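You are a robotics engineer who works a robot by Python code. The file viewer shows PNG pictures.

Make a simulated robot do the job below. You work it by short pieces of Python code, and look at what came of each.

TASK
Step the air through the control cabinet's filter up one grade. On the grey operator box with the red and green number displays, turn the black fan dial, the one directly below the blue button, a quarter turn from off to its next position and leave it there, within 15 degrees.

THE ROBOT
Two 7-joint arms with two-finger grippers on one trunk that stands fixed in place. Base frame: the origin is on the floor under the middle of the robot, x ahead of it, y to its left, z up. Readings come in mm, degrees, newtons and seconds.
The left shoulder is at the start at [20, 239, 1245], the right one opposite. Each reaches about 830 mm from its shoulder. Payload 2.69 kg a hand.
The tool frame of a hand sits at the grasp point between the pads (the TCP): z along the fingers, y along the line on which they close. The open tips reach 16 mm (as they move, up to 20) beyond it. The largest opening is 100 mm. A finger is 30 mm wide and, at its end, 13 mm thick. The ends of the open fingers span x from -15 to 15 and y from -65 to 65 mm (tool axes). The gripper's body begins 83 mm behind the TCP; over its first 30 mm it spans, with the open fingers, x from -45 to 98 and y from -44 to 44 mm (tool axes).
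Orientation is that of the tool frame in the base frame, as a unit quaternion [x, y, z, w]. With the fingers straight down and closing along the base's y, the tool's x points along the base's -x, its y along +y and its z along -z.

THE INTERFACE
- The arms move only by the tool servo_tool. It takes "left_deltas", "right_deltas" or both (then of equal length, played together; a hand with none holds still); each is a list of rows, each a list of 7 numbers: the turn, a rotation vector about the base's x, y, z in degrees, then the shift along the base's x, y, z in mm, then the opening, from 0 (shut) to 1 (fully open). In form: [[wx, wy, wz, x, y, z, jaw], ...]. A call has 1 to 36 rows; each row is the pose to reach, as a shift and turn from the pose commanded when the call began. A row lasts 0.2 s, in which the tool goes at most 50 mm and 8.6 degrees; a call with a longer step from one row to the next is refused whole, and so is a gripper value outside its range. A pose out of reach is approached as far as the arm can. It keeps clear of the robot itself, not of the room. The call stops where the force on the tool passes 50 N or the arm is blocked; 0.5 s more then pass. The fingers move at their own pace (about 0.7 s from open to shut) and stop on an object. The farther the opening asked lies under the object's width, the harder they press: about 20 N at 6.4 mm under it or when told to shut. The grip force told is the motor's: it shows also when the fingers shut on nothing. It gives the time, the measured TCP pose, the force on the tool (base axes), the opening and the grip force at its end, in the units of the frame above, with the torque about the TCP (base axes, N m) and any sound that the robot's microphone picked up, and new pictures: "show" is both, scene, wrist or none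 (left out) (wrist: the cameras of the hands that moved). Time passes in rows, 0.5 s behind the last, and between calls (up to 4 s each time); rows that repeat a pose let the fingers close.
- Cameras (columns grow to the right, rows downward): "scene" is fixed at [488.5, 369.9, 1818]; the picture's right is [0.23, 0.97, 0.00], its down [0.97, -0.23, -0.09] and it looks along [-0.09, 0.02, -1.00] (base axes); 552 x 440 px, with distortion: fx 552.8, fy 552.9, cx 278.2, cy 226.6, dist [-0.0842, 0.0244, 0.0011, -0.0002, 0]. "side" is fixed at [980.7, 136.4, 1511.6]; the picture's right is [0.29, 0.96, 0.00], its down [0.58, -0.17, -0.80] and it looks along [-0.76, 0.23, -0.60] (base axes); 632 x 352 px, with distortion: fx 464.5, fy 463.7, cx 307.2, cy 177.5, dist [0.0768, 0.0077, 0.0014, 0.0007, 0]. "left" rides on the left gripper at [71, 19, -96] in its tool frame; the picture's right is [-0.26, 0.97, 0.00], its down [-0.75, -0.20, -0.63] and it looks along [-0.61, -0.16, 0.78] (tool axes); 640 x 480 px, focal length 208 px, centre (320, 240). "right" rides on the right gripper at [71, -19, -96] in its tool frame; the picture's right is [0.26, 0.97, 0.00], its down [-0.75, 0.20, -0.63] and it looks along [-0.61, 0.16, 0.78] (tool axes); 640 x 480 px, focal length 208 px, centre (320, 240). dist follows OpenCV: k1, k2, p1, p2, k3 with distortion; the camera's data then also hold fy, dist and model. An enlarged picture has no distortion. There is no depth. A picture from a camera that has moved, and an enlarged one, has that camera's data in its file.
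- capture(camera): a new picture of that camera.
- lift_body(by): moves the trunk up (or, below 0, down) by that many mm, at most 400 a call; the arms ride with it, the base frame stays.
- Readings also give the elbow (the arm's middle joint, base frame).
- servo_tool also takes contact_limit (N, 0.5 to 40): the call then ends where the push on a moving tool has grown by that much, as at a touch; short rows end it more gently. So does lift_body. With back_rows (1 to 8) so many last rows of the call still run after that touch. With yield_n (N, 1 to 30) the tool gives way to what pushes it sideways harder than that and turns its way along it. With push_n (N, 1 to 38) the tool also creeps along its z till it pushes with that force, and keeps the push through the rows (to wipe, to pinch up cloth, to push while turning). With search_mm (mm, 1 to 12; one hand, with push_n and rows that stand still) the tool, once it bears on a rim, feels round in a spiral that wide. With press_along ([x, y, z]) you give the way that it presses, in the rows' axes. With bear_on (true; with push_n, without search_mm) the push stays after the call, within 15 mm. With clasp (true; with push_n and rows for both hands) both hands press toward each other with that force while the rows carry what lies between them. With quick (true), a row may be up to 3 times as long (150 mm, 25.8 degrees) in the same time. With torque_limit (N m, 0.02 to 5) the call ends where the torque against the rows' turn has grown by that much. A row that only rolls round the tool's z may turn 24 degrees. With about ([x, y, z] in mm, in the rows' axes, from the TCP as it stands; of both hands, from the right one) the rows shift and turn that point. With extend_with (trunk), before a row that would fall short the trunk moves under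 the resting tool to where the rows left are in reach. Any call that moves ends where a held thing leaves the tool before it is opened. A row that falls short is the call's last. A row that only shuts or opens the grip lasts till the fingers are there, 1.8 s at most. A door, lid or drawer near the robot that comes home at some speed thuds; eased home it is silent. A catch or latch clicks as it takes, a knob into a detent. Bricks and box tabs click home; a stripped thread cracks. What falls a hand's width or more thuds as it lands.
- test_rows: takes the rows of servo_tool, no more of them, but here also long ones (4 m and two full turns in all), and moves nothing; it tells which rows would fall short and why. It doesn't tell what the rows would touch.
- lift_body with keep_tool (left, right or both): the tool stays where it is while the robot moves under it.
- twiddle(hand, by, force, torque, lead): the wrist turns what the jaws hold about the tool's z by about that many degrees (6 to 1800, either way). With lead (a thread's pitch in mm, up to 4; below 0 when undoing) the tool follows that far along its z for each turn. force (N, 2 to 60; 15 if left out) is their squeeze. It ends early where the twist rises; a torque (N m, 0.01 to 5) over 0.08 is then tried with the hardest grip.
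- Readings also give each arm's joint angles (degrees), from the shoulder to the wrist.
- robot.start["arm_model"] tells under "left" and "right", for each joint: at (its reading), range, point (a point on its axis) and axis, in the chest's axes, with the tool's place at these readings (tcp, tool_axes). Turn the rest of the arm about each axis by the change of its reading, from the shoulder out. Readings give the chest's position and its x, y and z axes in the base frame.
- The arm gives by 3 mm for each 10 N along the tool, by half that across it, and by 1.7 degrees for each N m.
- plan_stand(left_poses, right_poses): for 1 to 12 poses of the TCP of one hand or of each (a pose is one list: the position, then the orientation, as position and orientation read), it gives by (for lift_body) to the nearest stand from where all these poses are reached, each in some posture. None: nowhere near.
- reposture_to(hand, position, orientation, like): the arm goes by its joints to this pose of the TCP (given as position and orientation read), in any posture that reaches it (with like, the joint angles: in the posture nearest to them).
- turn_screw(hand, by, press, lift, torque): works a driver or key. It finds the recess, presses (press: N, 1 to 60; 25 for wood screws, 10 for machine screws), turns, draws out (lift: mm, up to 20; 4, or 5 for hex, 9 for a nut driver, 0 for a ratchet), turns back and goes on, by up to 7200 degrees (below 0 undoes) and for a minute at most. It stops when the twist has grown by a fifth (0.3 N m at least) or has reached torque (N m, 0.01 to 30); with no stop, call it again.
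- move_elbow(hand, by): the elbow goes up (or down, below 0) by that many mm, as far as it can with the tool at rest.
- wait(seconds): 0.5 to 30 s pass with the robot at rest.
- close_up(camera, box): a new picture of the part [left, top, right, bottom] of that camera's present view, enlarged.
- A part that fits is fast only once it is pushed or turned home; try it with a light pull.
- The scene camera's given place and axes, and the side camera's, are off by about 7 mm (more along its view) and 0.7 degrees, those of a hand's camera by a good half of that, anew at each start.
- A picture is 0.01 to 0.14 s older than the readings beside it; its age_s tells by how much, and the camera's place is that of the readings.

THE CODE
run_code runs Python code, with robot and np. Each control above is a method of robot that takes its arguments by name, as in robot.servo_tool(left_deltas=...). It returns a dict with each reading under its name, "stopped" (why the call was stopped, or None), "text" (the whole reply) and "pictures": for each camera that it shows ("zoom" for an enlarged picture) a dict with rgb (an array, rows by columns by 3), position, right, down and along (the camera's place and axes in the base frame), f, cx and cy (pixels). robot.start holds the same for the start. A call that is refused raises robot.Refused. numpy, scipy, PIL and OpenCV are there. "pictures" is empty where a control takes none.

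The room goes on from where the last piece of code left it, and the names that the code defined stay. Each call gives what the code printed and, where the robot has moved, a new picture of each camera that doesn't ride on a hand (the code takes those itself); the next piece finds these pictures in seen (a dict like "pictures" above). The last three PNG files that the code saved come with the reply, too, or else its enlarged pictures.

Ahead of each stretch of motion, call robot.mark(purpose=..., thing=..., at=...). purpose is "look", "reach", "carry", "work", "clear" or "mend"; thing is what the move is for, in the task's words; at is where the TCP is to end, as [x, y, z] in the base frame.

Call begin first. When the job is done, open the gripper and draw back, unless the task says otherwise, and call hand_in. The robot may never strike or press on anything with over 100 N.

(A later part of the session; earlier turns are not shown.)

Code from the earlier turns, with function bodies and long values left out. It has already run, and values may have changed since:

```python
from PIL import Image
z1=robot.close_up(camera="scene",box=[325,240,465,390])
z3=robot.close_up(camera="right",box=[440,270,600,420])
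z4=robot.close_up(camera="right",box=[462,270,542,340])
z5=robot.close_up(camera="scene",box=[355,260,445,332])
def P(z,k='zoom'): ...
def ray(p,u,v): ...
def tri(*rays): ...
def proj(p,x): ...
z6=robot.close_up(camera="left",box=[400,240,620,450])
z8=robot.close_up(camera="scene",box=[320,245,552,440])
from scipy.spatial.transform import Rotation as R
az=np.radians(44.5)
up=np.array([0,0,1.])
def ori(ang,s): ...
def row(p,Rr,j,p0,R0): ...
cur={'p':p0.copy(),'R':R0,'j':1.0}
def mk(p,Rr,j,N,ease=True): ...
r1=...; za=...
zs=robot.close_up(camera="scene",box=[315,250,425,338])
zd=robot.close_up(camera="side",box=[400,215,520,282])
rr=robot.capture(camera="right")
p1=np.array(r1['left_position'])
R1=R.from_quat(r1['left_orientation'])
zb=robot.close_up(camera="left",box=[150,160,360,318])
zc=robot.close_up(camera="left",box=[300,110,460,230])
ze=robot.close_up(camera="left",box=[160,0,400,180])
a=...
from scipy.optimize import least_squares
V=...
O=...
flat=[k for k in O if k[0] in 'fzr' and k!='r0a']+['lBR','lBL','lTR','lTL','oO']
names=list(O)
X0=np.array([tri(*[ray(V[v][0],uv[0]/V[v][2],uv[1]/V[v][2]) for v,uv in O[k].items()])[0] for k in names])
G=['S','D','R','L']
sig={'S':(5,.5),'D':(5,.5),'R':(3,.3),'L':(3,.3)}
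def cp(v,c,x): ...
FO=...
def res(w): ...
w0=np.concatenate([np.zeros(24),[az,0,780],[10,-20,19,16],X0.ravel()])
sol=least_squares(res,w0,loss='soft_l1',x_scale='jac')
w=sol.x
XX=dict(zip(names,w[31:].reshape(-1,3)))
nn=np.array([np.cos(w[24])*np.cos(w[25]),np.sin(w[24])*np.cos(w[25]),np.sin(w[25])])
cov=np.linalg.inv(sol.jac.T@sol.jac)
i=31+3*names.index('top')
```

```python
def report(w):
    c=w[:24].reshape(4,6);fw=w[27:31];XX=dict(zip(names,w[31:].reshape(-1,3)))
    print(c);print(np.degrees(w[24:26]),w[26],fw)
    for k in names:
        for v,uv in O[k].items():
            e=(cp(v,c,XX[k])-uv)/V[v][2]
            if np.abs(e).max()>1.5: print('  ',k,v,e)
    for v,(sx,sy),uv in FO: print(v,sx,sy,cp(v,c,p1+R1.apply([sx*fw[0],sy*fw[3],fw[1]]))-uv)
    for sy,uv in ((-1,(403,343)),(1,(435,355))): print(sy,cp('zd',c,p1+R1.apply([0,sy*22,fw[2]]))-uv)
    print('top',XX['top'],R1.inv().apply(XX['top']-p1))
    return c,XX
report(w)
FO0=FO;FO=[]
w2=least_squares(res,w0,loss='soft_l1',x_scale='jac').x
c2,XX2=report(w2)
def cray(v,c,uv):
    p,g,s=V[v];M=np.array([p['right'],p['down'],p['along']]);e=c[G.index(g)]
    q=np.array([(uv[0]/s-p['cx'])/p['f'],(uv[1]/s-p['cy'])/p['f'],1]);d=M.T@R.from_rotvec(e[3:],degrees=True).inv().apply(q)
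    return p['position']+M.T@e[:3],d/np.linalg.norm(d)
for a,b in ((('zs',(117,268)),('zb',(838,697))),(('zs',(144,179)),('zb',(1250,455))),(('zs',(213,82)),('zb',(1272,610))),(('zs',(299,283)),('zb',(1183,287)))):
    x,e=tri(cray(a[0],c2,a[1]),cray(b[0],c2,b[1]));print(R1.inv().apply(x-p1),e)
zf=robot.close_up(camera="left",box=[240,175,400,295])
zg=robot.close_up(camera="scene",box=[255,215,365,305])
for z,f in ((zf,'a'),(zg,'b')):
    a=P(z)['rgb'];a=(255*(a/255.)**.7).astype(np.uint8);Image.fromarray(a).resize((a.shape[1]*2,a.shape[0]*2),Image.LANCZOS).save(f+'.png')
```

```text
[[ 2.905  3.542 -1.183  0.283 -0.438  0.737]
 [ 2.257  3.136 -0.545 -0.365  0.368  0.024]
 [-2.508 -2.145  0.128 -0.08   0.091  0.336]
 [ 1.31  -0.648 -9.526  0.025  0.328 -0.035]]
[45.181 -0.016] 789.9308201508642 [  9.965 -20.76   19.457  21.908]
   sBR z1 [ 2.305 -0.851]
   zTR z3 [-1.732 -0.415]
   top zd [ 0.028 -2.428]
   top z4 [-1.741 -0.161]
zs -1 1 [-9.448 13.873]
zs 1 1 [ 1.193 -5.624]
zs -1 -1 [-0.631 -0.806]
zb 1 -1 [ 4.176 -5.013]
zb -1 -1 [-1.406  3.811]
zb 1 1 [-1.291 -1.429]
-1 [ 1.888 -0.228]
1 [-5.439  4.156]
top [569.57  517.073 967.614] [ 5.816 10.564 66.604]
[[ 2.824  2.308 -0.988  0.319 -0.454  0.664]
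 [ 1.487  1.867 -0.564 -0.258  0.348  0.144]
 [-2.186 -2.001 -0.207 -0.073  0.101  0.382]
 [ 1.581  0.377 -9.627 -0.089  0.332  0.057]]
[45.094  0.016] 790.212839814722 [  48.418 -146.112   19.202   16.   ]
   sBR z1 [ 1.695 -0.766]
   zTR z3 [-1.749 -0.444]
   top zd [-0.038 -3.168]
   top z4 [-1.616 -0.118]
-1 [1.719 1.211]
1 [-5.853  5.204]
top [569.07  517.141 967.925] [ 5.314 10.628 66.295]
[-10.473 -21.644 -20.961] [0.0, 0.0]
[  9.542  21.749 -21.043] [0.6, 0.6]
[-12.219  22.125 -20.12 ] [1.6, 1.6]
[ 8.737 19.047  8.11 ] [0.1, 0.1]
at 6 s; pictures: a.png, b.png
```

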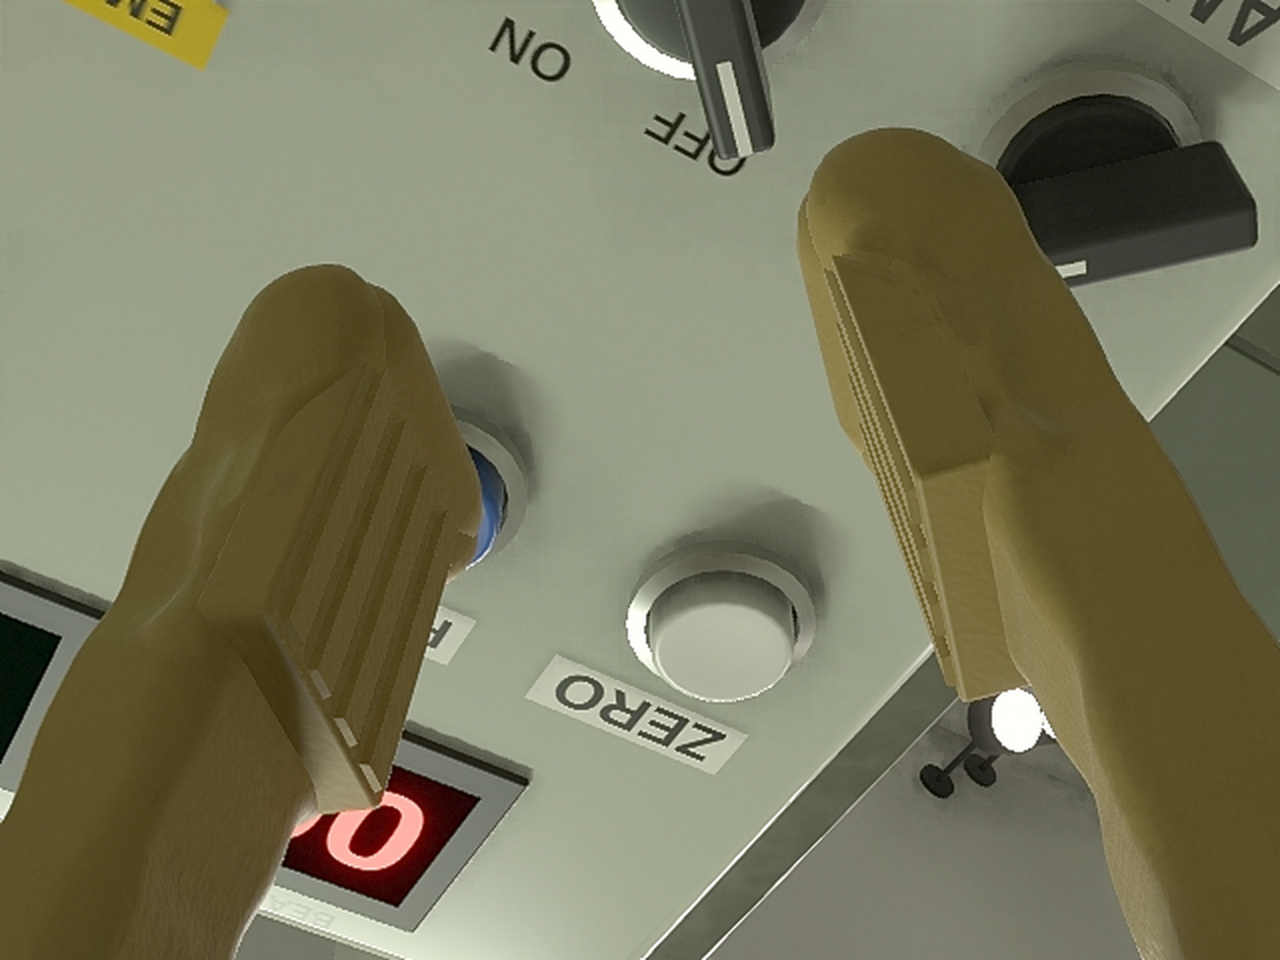

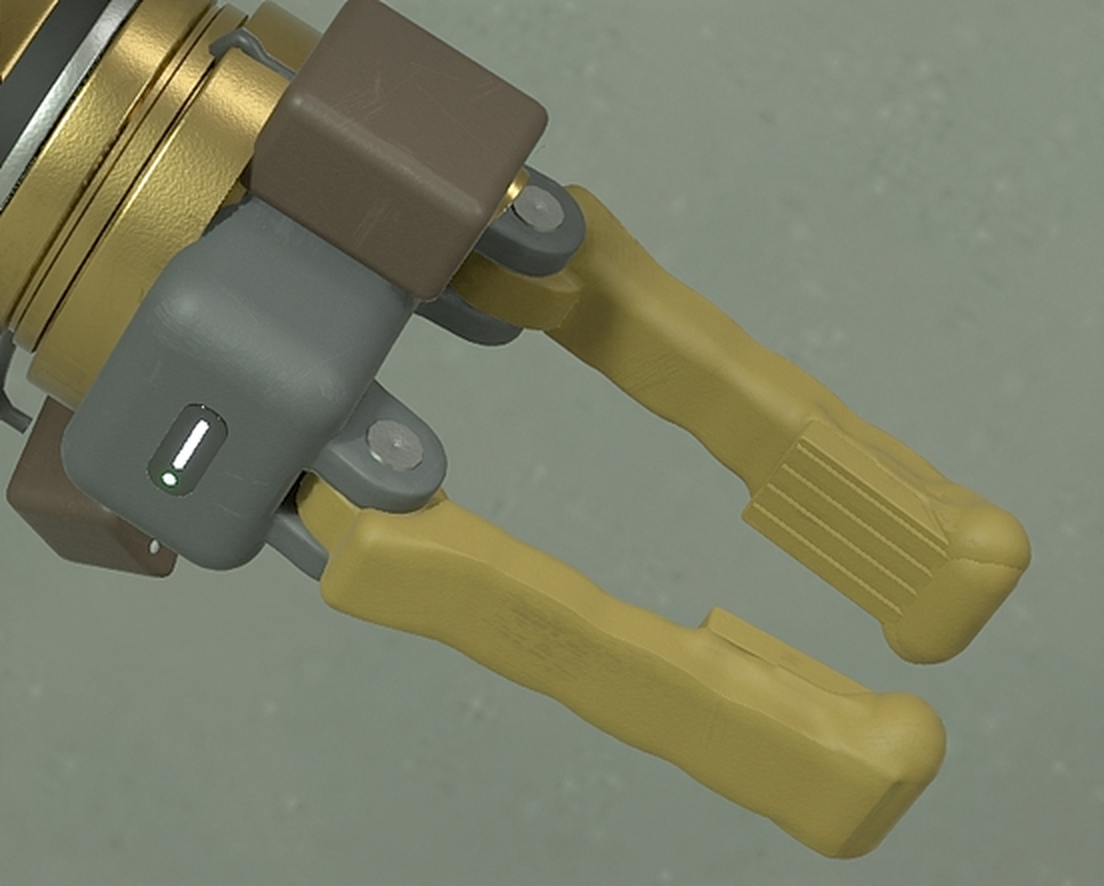

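```python
az=np.radians(45.1)
n=np.array([np.cos(az),np.sin(az),0]);rt=np.cross(n,up)
top=np.array([569.4,517.1,967.7])
print('cmd-meas',cur['p']-p1)
grasp=top-6.3*n
rows=mk(grasp,ori(-45,-1),.32,12)
robot.mark(purpose="reach",thing="black fan dial",at=[float(v) for v in grasp])
r2=robot.servo_tool(left_deltas=rows,contact_limit=5,show="wrist");print(r2['text'])
cur.update(p=grasp,R=ori(-45,-1))
zh=robot.close_up(camera="left",box=[250,160,390,265])
zi=robot.close_up(camera="scene",box=[335,260,425,332])
zj=robot.close_up(camera="side",box=[420,232,520,288])
for z,f in ((zh,'a'),(zi,'b'),(zj,'c')):
    a=P(z)['rgb'];a=(255*(a/255.)**.7).astype(np.uint8);Image.fromarray(a).resize((a.shape[1]*2,a.shape[0]*2),Image.LANCZOS).save(f+'.png')
```

```text
cmd-meas [1.237 2.055 0.5  ]
time: 9.1
left_position: [562.6, 510.7, 967.9]
left_orientation: [-0.5, 0.499, 0.001, 0.708]
left_force: [0.3, 0.5, 0.2]
left_torque: [0.03, 0.01, 0.01]
left_width: 31.9
left_gripper_force: 0.0
left_joint angles: [92.8, 42.3, 28.2, 89.1, 3.0, 89.5, 15.6]
left_elbow: [266.9, 446.4, 1230.2]
right_position: [358.3, 67.8, 1147.9]
right_orientation: [-0.001, 1.0, -0.001, -0.001]
right_force: [0.8, -0.3, -0.3]
right_torque: [-0.01, -0.04, 0.01]
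right_width: 100.2
right_gripper_force: 0.0
right_joint angles: [120.2, 2.9, 79.5, 97.3, 118.4, 78.8, -91.2]
right_elbow: [300.3, -223.0, 1404.4]
left joints allow a turn about the tool's z of: [230.0, -190.0]
trunk travel left (down, up): [-472.0, 218.0]
chest position: [21.6, 0.4, 1244.4]
chest axes: [[0.9998, 0.0, -0.0174], [0.0, 1.0, -0.0001], [0.0174, 0.0001, 0.9998]]
at 9 s; pictures: scene, side, a.png, b.png, c.png
```

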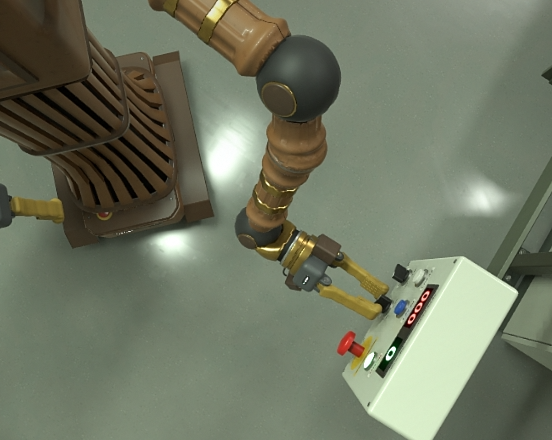

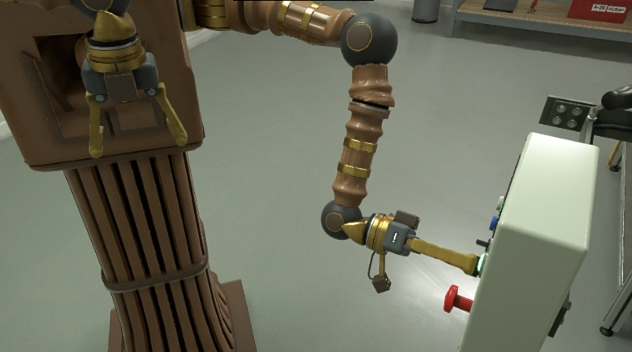

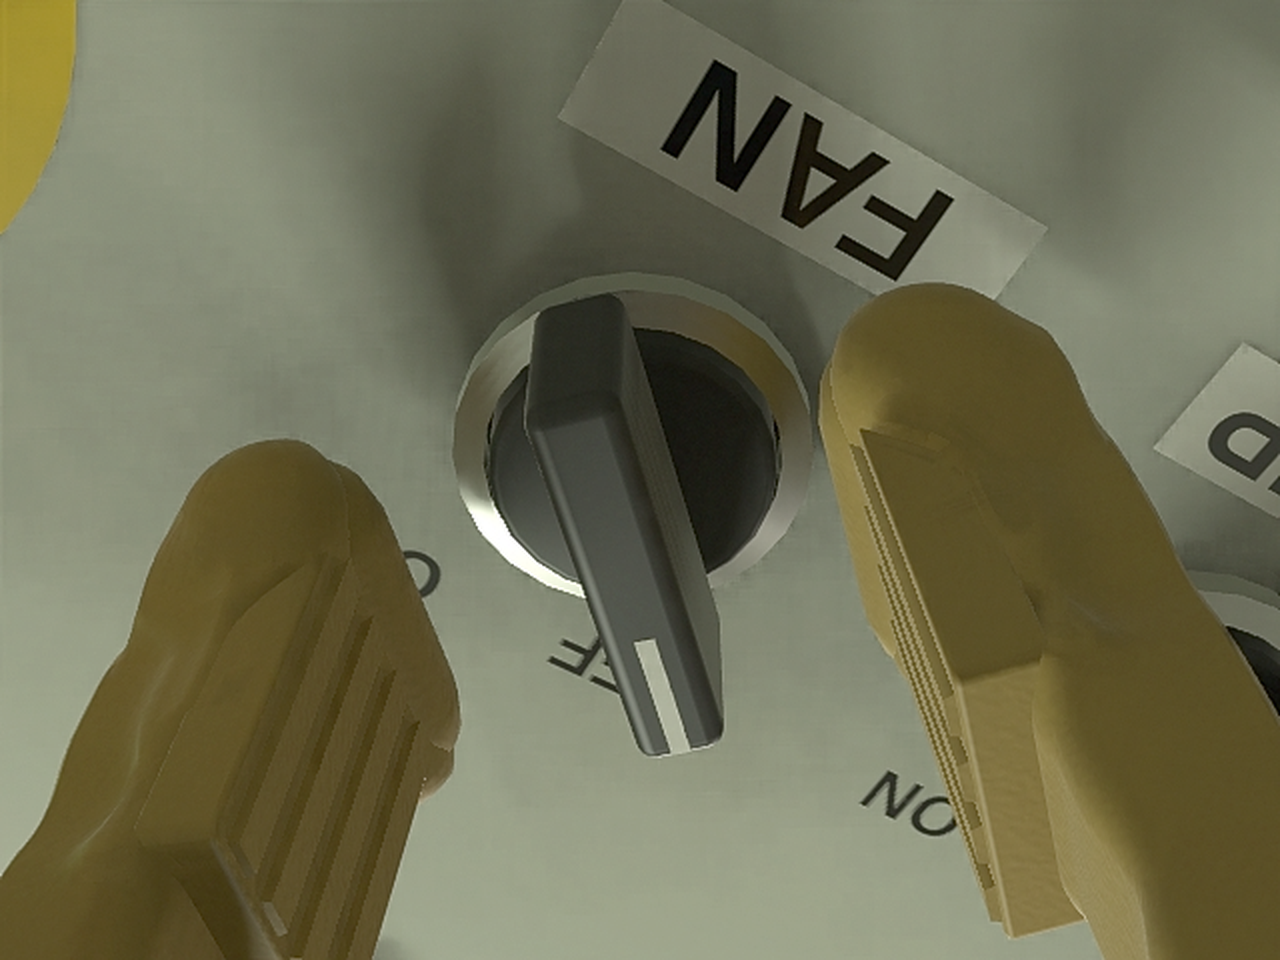

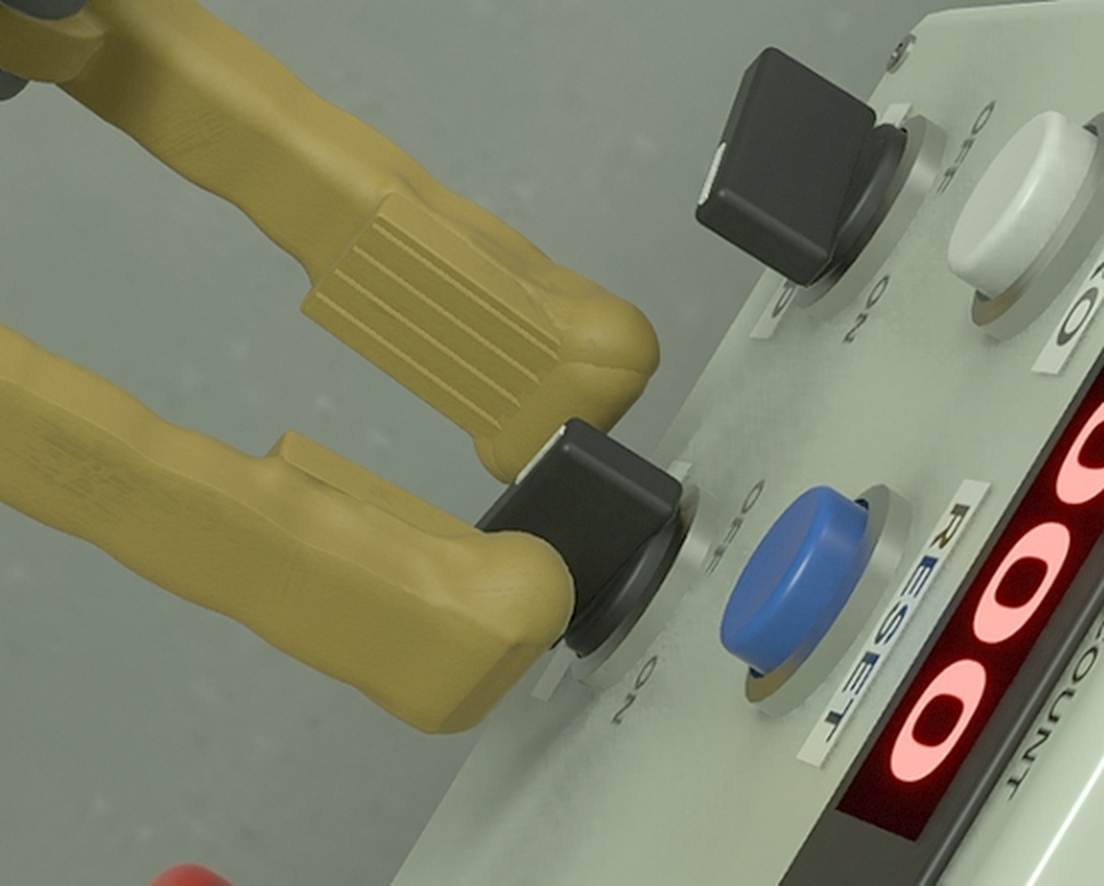

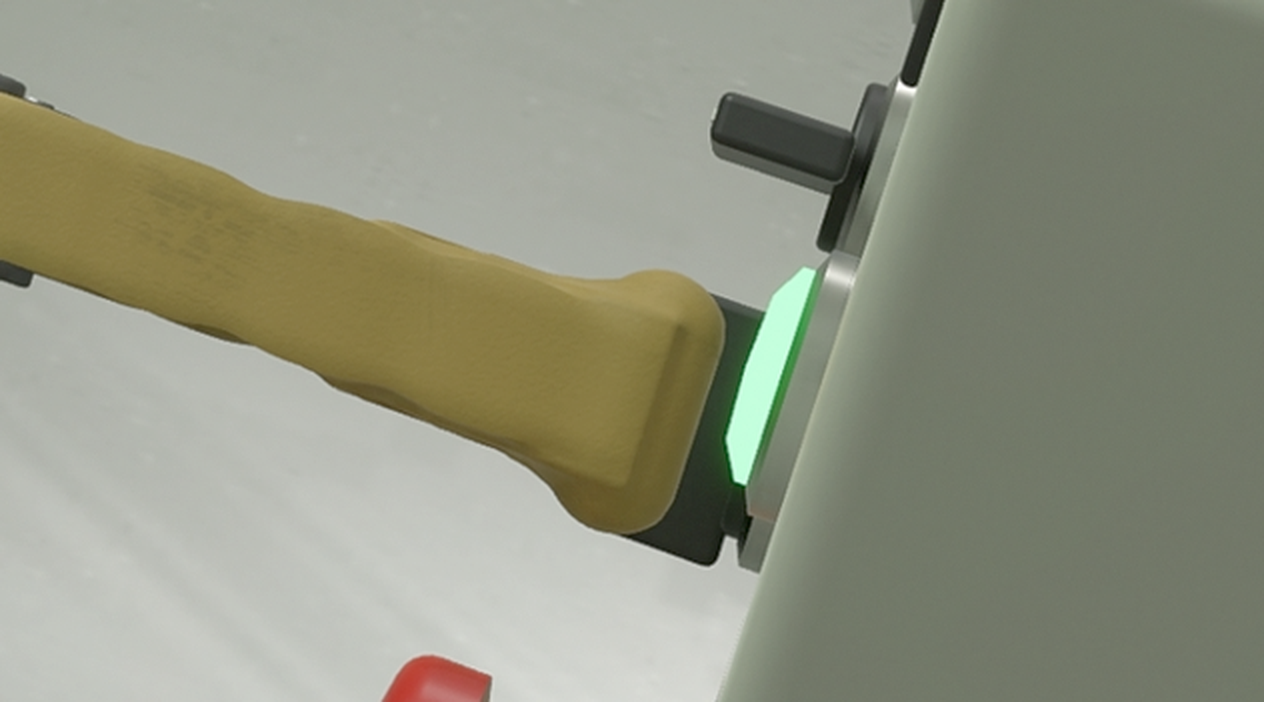

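```python
p2=np.array(r2['left_position']);R2=R.from_quat(r2['left_orientation'])
V['zh']=(P(zh),'L',2)
O['mIn']['zh']=(645,641);O['mOut']['zh']=(682,752);O['fTR']['zh']=(558,117);O['fBL']['zh']=(1047,228);O['lBR']['zh']=(1244,343);O['lTR']['zh']=(1154,448)
FO=FO0
_res=res
def res2(w):
    r=_res(w).copy();r[-6]=0;r[20]*=.4;return r
w3=least_squares(res2,w,loss='soft_l1',x_scale='jac').x
c3,XX3=report(w3)
for k in ('top','mIn','mOut'): print(k,R2.inv().apply(XX3[k]-p2))
nn=np.array([np.cos(w3[24])*np.cos(w3[25]),np.sin(w3[24])*np.cos(w3[25]),np.sin(w3[25])])
def onplane(v,uv,h,c=c3):
    o,d=cray(v,c,uv);return o+d*((w3[26]-h-o@nn)/(d@nn))
B=np.array([R2.inv().apply(onplane('zh',uv,h)-p2) for uv,h in [((453,450),2),((470,520),2.5),((520,573),2.5),((575,596),2.5),((740,571),2.5),((790,510),2.5),((812,430),1.5),((790,355),0),((720,290),0),((630,272),0),((540,295),0),((475,360),0)]])
s=least_squares(lambda q:np.hypot(B[:,0]-q[0],B[:,1]-q[1])-q[2],[0,0,15]);print('bezel',s.x,s.fun)
```

```text
[[ -2.514   2.433  -6.613   0.212  -0.618   0.446]
 [ -1.705   1.926   2.68   -0.258   0.189   0.159]
 [ -6.404  -4.326  -3.341  -0.121   0.04    0.198]
 [  2.526   1.822 -12.395  -0.178   0.869   0.142]]
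[44.858  0.074] 789.5578971854873 [  9.865 -23.869  17.68   22.221]
   sBR z1 [ 2.119 -0.818]
   fBL z4 [-1.892 -0.024]
   lTR zc [-1.533 -0.263]
   zTR z3 [-1.554 -0.47 ]
   mIn zc [-1.642  0.077]
   top zd [-0.242 -1.873]
   top zs [ 1.518 -0.653]
zs -1 1 [-10.92   11.075]
zs 1 1 [ 0.913 -9.328]
zs -1 -1 [-1.231 -2.126]
zb 1 -1 [ 1.11  -6.126]
zb -1 -1 [-4.907  1.316]
zb 1 1 [-0.621 -2.235]
-1 [4.597 0.183]
1 [-3.874  4.257]
top [568.45  515.166 967.989] [ 5.96   9.904 64.465]
top [ 0.653 -0.756  7.292]
mIn [-3.153 -1.129  6.862]
mOut [-14.322  -1.079   6.861]
bezel [ 1.167 -1.42  14.657] [-0.222  0.146  0.319  0.131 -0.06  -0.509  0.082  0.136  0.306  0.075
 -0.066 -0.338]
at 9 s; pictures: none, as the robot has not moved
```

```python
d=cur['R'].apply([0.5,-0.8,3.0])
robot.mark(purpose="reach",thing="black fan dial",at=[float(v) for v in p2+d])
rows=[[0,0,0]+[float(v) for v in d*s]+[j] for s,j in ((.5,.24),(1,.14),(1,0),(1,0),(1,0))]
r3=robot.servo_tool(left_deltas=rows,show="wrist");print(r3['text'])
cur.update(p=cur['p']+d,j=0)
zh2=robot.close_up(camera="left",box=[250,160,390,265])
zj=robot.close_up(camera="side",box=[420,232,520,288])
for z,f in ((zh2,'a'),(zj,'c')):
    a=P(z)['rgb'];a=(255*(a/255.)**.7).astype(np.uint8);Image.fromarray(a).save(f+'.png')
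```

```text
time: 10.6
left_position: [565.4, 512.4, 967.8]
left_orientation: [-0.502, 0.499, 0.003, 0.706]
left_force: [-1.6, 1.6, -0.4]
left_mean force: [-0.62, 0.72, -0.12]
left_torque: [0.05, 0.01, 0.01]
left_width: 6.9
left_gripper_force: 19.7
left_joint angles: [92.8, 42.3, 28.2, 88.5, 3.2, 88.6, 15.5]
left_elbow: [266.9, 446.4, 1230.2]
right_position: [358.4, 68.1, 1147.9]
right_orientation: [-0.001, 1.0, -0.002, -0.001]
right_force: [0.8, -0.5, -1.0]
right_mean force: [-0.21, 0.14, -0.03]
right_torque: [-0.04, -0.01, 0.01]
right_width: 100.2
right_gripper_force: 0.0
right_joint angles: [120.2, 2.9, 79.5, 97.3, 118.4, 78.9, -91.2]
right_elbow: [300.3, -223.0, 1404.4]
left joints allow a turn about the tool's z of: [230.0, -190.0]
trunk travel left (down, up): [-472.0, 218.0]
chest position: [21.8, 0.8, 1244.3]
chest axes: [[0.9998, 0.0, -0.0175], [0.0, 1.0, -0.0004], [0.0175, 0.0004, 0.9998]]
at 11 s; pictures: scene, side, a.png, c.png
```

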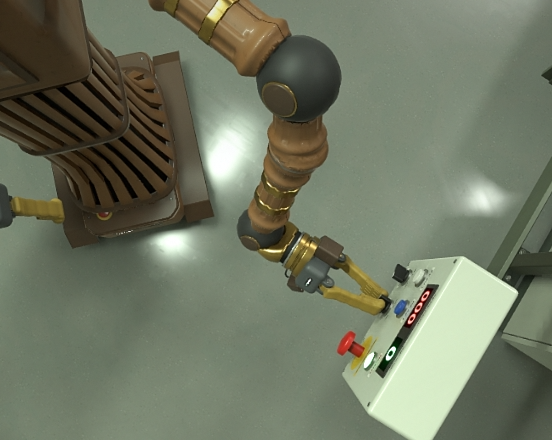

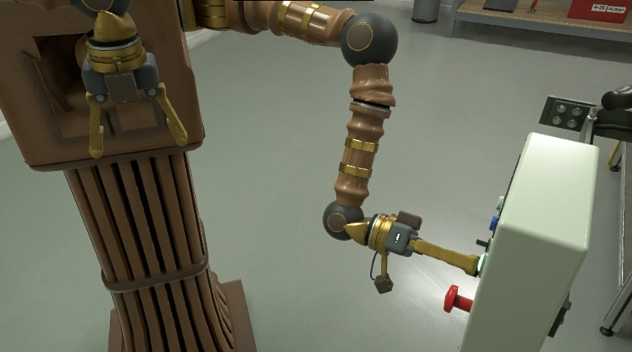

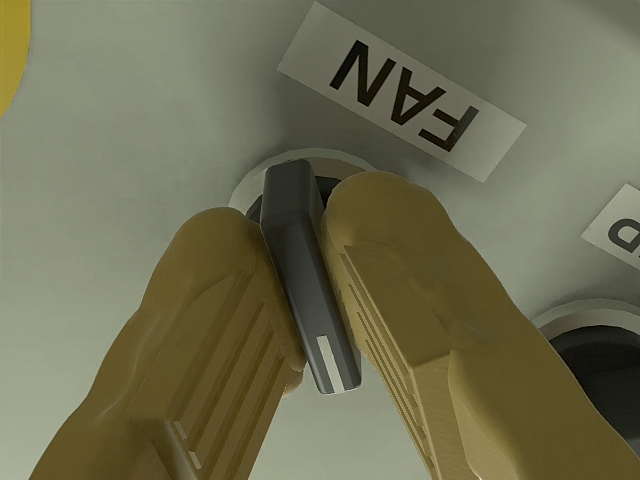

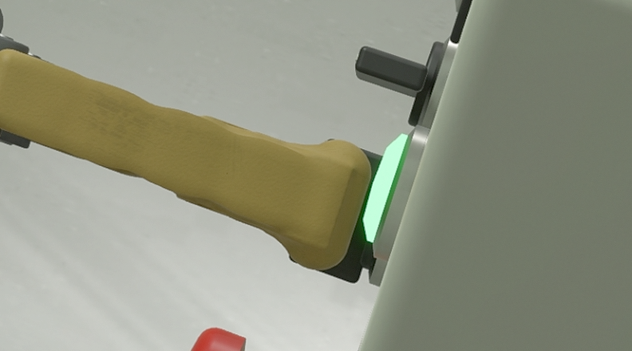

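```python
rows=mk(cur['p'],ori(45,-1),0,18)
t=robot.test_rows(left_deltas=rows);print(t['text'])
if 'every row' in t['text']:
    robot.mark(purpose="work",thing="black fan dial",at=[float(v) for v in r3['left_position']])
    r4=robot.servo_tool(left_deltas=rows,torque_limit=0.6,show="wrist");print(r4['stopped']);print(r4['text'])
    cur.update(R=ori(45,-1))
    zh3=robot.close_up(camera="left",box=[250,160,390,265])
    zi3=robot.close_up(camera="scene",box=[325,240,465,390])
    Image.fromarray(P(r4,'left')['rgb']).save('b.png')
    for z,f in ((zh3,'a'),(zi3,'c')):
        a=P(z)['rgb'];a=(255*(a/255.)**.7).astype(np.uint8);Image.fromarray(a).save(f+'.png')
```

```text
every row is in reach
None
time: 14.6
left_position: [565.4, 512.4, 967.8]
left_orientation: [-0.001, 0.707, 0.501, 0.5]
left_force: [-2.6, 1.9, 1.2]
left_torque: [-0.02, 0.0, -0.02]
left_width: 6.9
left_gripper_force: 19.4
left_joint angles: [98.7, 24.7, 4.3, 88.2, 21.0, 84.5, -55.1]
left_elbow: [314.6, 371.0, 1257.5]
right_position: [357.8, 68.0, 1148.0]
right_orientation: [-0.001, 1.0, -0.002, -0.001]
right_force: [0.3, 0.2, -0.6]
right_torque: [0.0, 0.01, -0.02]
right_width: 100.2
right_gripper_force: 0.2
right_joint angles: [120.1, 2.9, 79.5, 97.3, 118.4, 78.8, -91.2]
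right_elbow: [300.3, -223.0, 1404.4]
left joints allow a turn about the tool's z of: [140.0, -280.0]
trunk travel left (down, up): [-472.0, 218.0]
chest position: [21.1, 0.6, 1244.6]
chest axes: [[0.9999, 0.0, -0.017], [0.0, 1.0, -0.0003], [0.017, 0.0003, 0.9999]]
heard: click
at 15 s; pictures: scene, side, b.png, a.png, c.png
```

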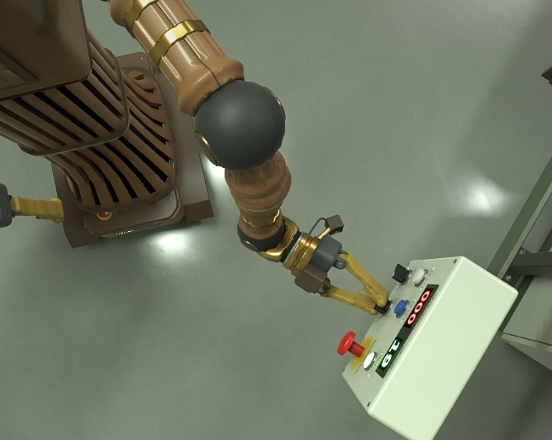

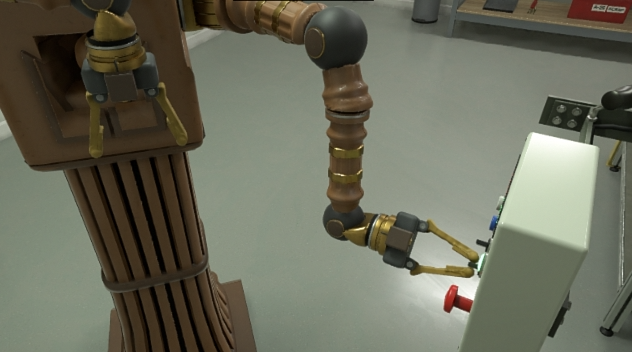

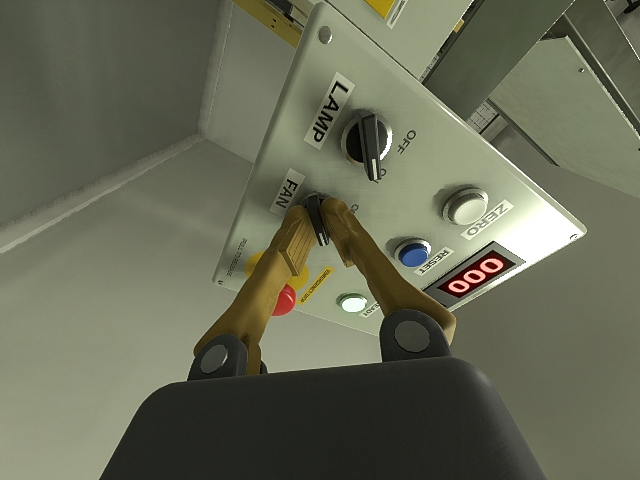

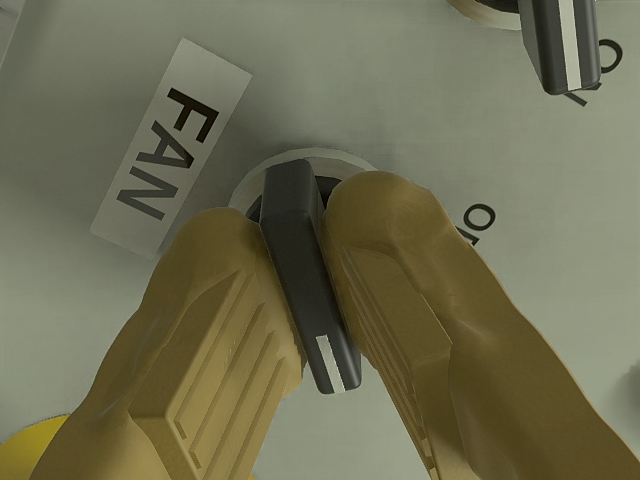

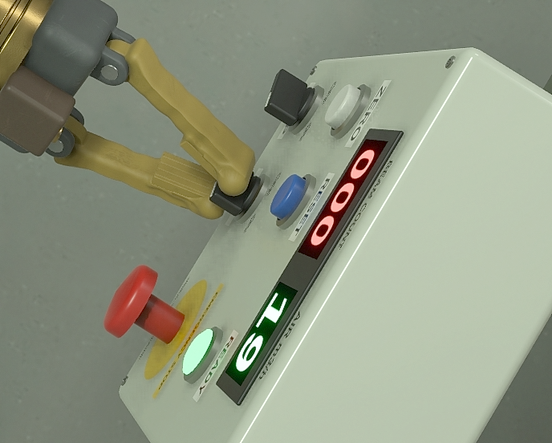

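```python
back=cur['p']-110*n
cur['j']=.32
rows=[[0,0,0,0,0,0,.32]]+mk(back,cur['R'],.32,8)
for i,j in zip(range(4,9),(.4,.55,.75,.9,1.)): rows[i][6]=j
t=robot.test_rows(left_deltas=rows);print(t['text'])
if 'every row' in t['text']:
    robot.mark(purpose="clear",thing="black fan dial",at=[float(v) for v in np.array(r4['left_position'])-110*n])
    r5=robot.servo_tool(left_deltas=rows,show="wrist");print(r5['stopped']);print(r5['text'])
    L5=P(r5,'left');uv=proj(L5,top)
    zk=robot.close_up(camera="left",box=[int(uv[0]-60),int(uv[1]-70),int(uv[0]+80),int(uv[1]+35)])
    zi4=robot.close_up(camera="scene",box=[325,240,465,390])
    Image.fromarray(L5['rgb']).save('b.png')
    a=P(zk)['rgb'];Image.fromarray(a).resize((1280,960),Image.LANCZOS).save('a.png')
    Image.fromarray(P(zi4)['rgb']).save('c.png')
```

```text
every row is in reach
None
time: 19.4
left_position: [488.1, 434.5, 968.9]
left_orientation: [0.001, 0.708, 0.498, 0.5]
left_force: [0.0, -0.2, -0.8]
left_torque: [-0.02, -0.03, 0.01]
left_width: 100.0
left_gripper_force: 0.1
left_joint angles: [100.0, 20.6, 7.4, 108.4, 25.9, 103.1, -50.3]
left_elbow: [324.4, 348.1, 1268.6]
right_position: [358.2, 67.8, 1147.9]
right_orientation: [-0.001, 1.0, -0.001, -0.001]
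right_force: [-0.3, 0.2, 0.2]
right_torque: [0.0, -0.01, 0.01]
right_width: 100.2
right_gripper_force: 0.1
right_joint angles: [120.1, 2.9, 79.5, 97.3, 118.4, 78.8, -91.2]
right_elbow: [300.3, -223.0, 1404.4]
left joints allow a turn about the tool's z of: [140.0, -280.0]
trunk travel left (down, up): [-472.0, 218.0]
chest position: [21.6, 0.4, 1244.6]
chest axes: [[0.9999, 0.0, -0.0173], [0.0, 1.0, 0.0], [0.0173, 0.0, 0.9999]]
at 19 s; pictures: scene, side, b.png, a.png, c.png
```

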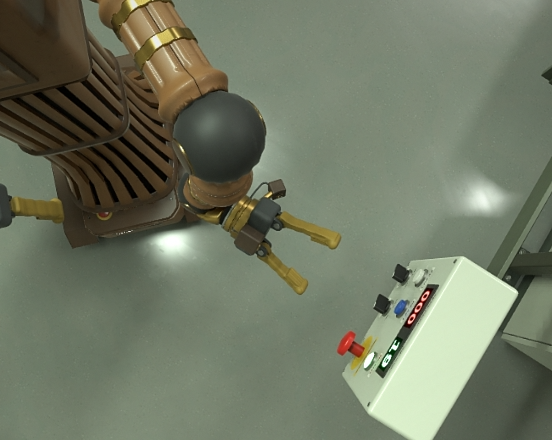

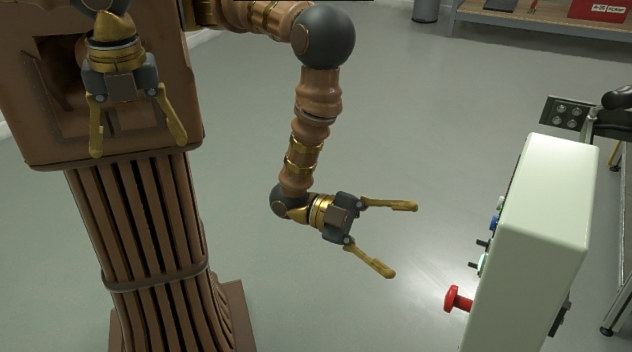

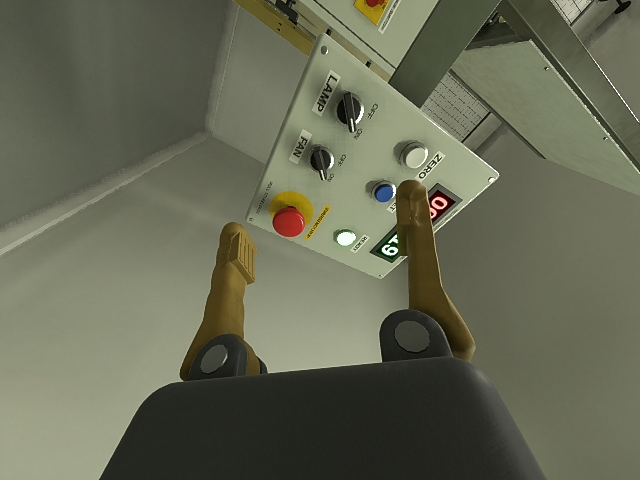

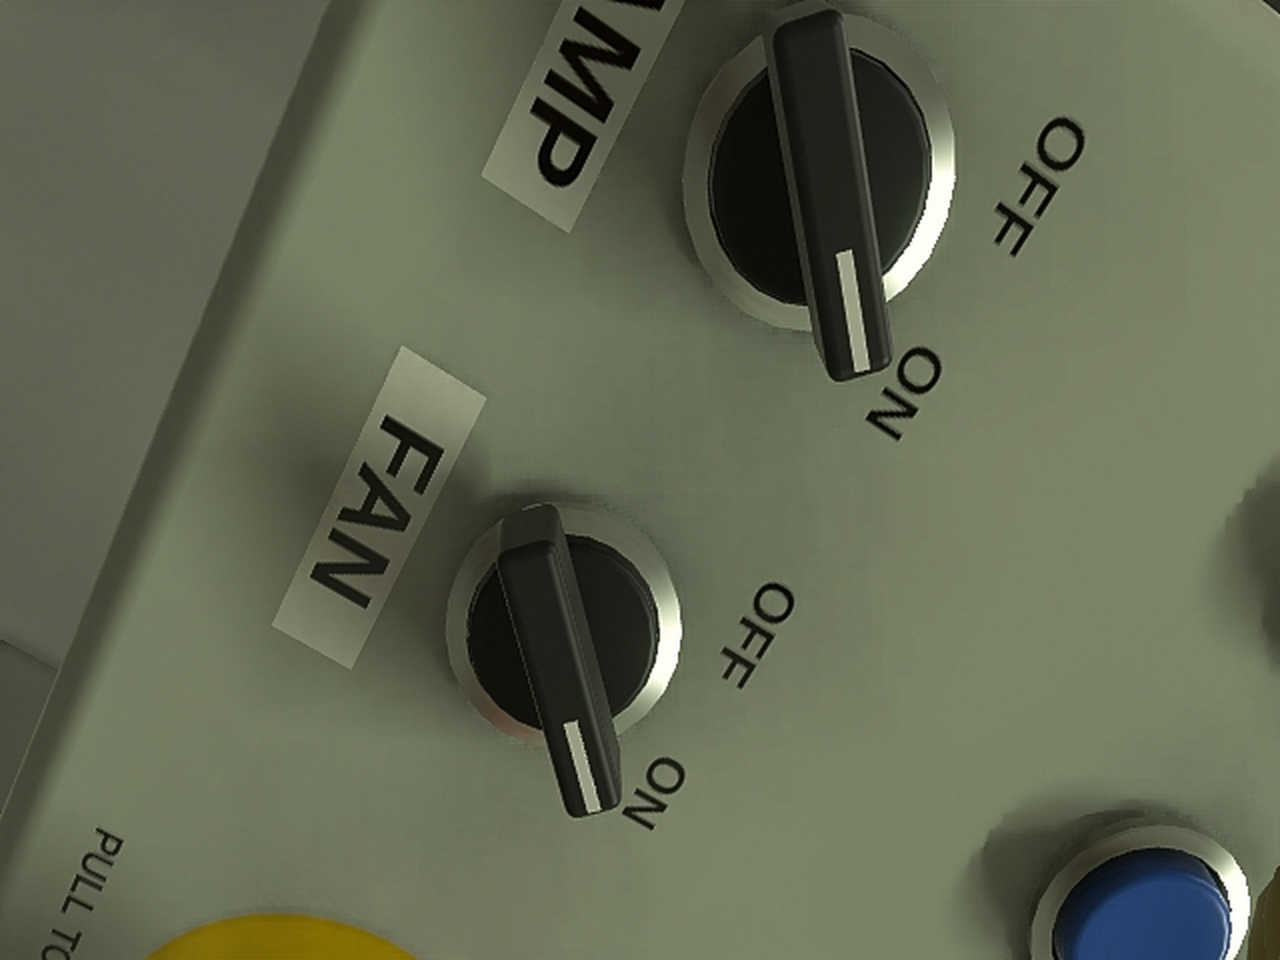

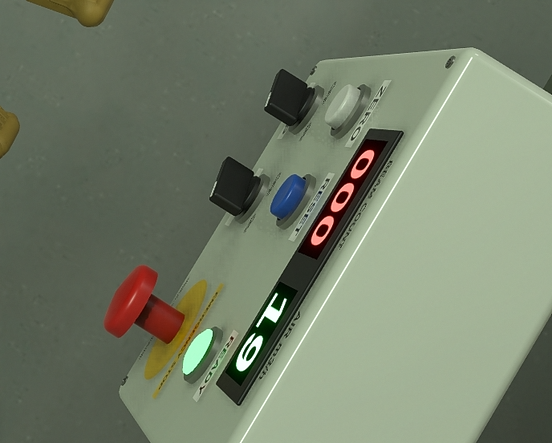

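```python
V['zk']=(P(zk),'L',2)
def ang(v,a,b):
    d=onplane(v,b,22)-onplane(v,a,22);return np.degrees(np.arctan2(d@rt,d@up))
a0=ang('zh',(645,641),(682,752));a1=ang('zk',(571,722),(594,811))
print('before',a0,'after',a1,'turn',a1-a0,'lamp',ang('zk',(844,251),(863,371)))
```

```text
before -44.67793535363334 after 45.83628860617886 turn 90.5142239598122 lamp 45.05567270639409
at 19 s; pictures: none, as the robot has not moved
```

Request:
hand_in()

```text
Handed in.
```

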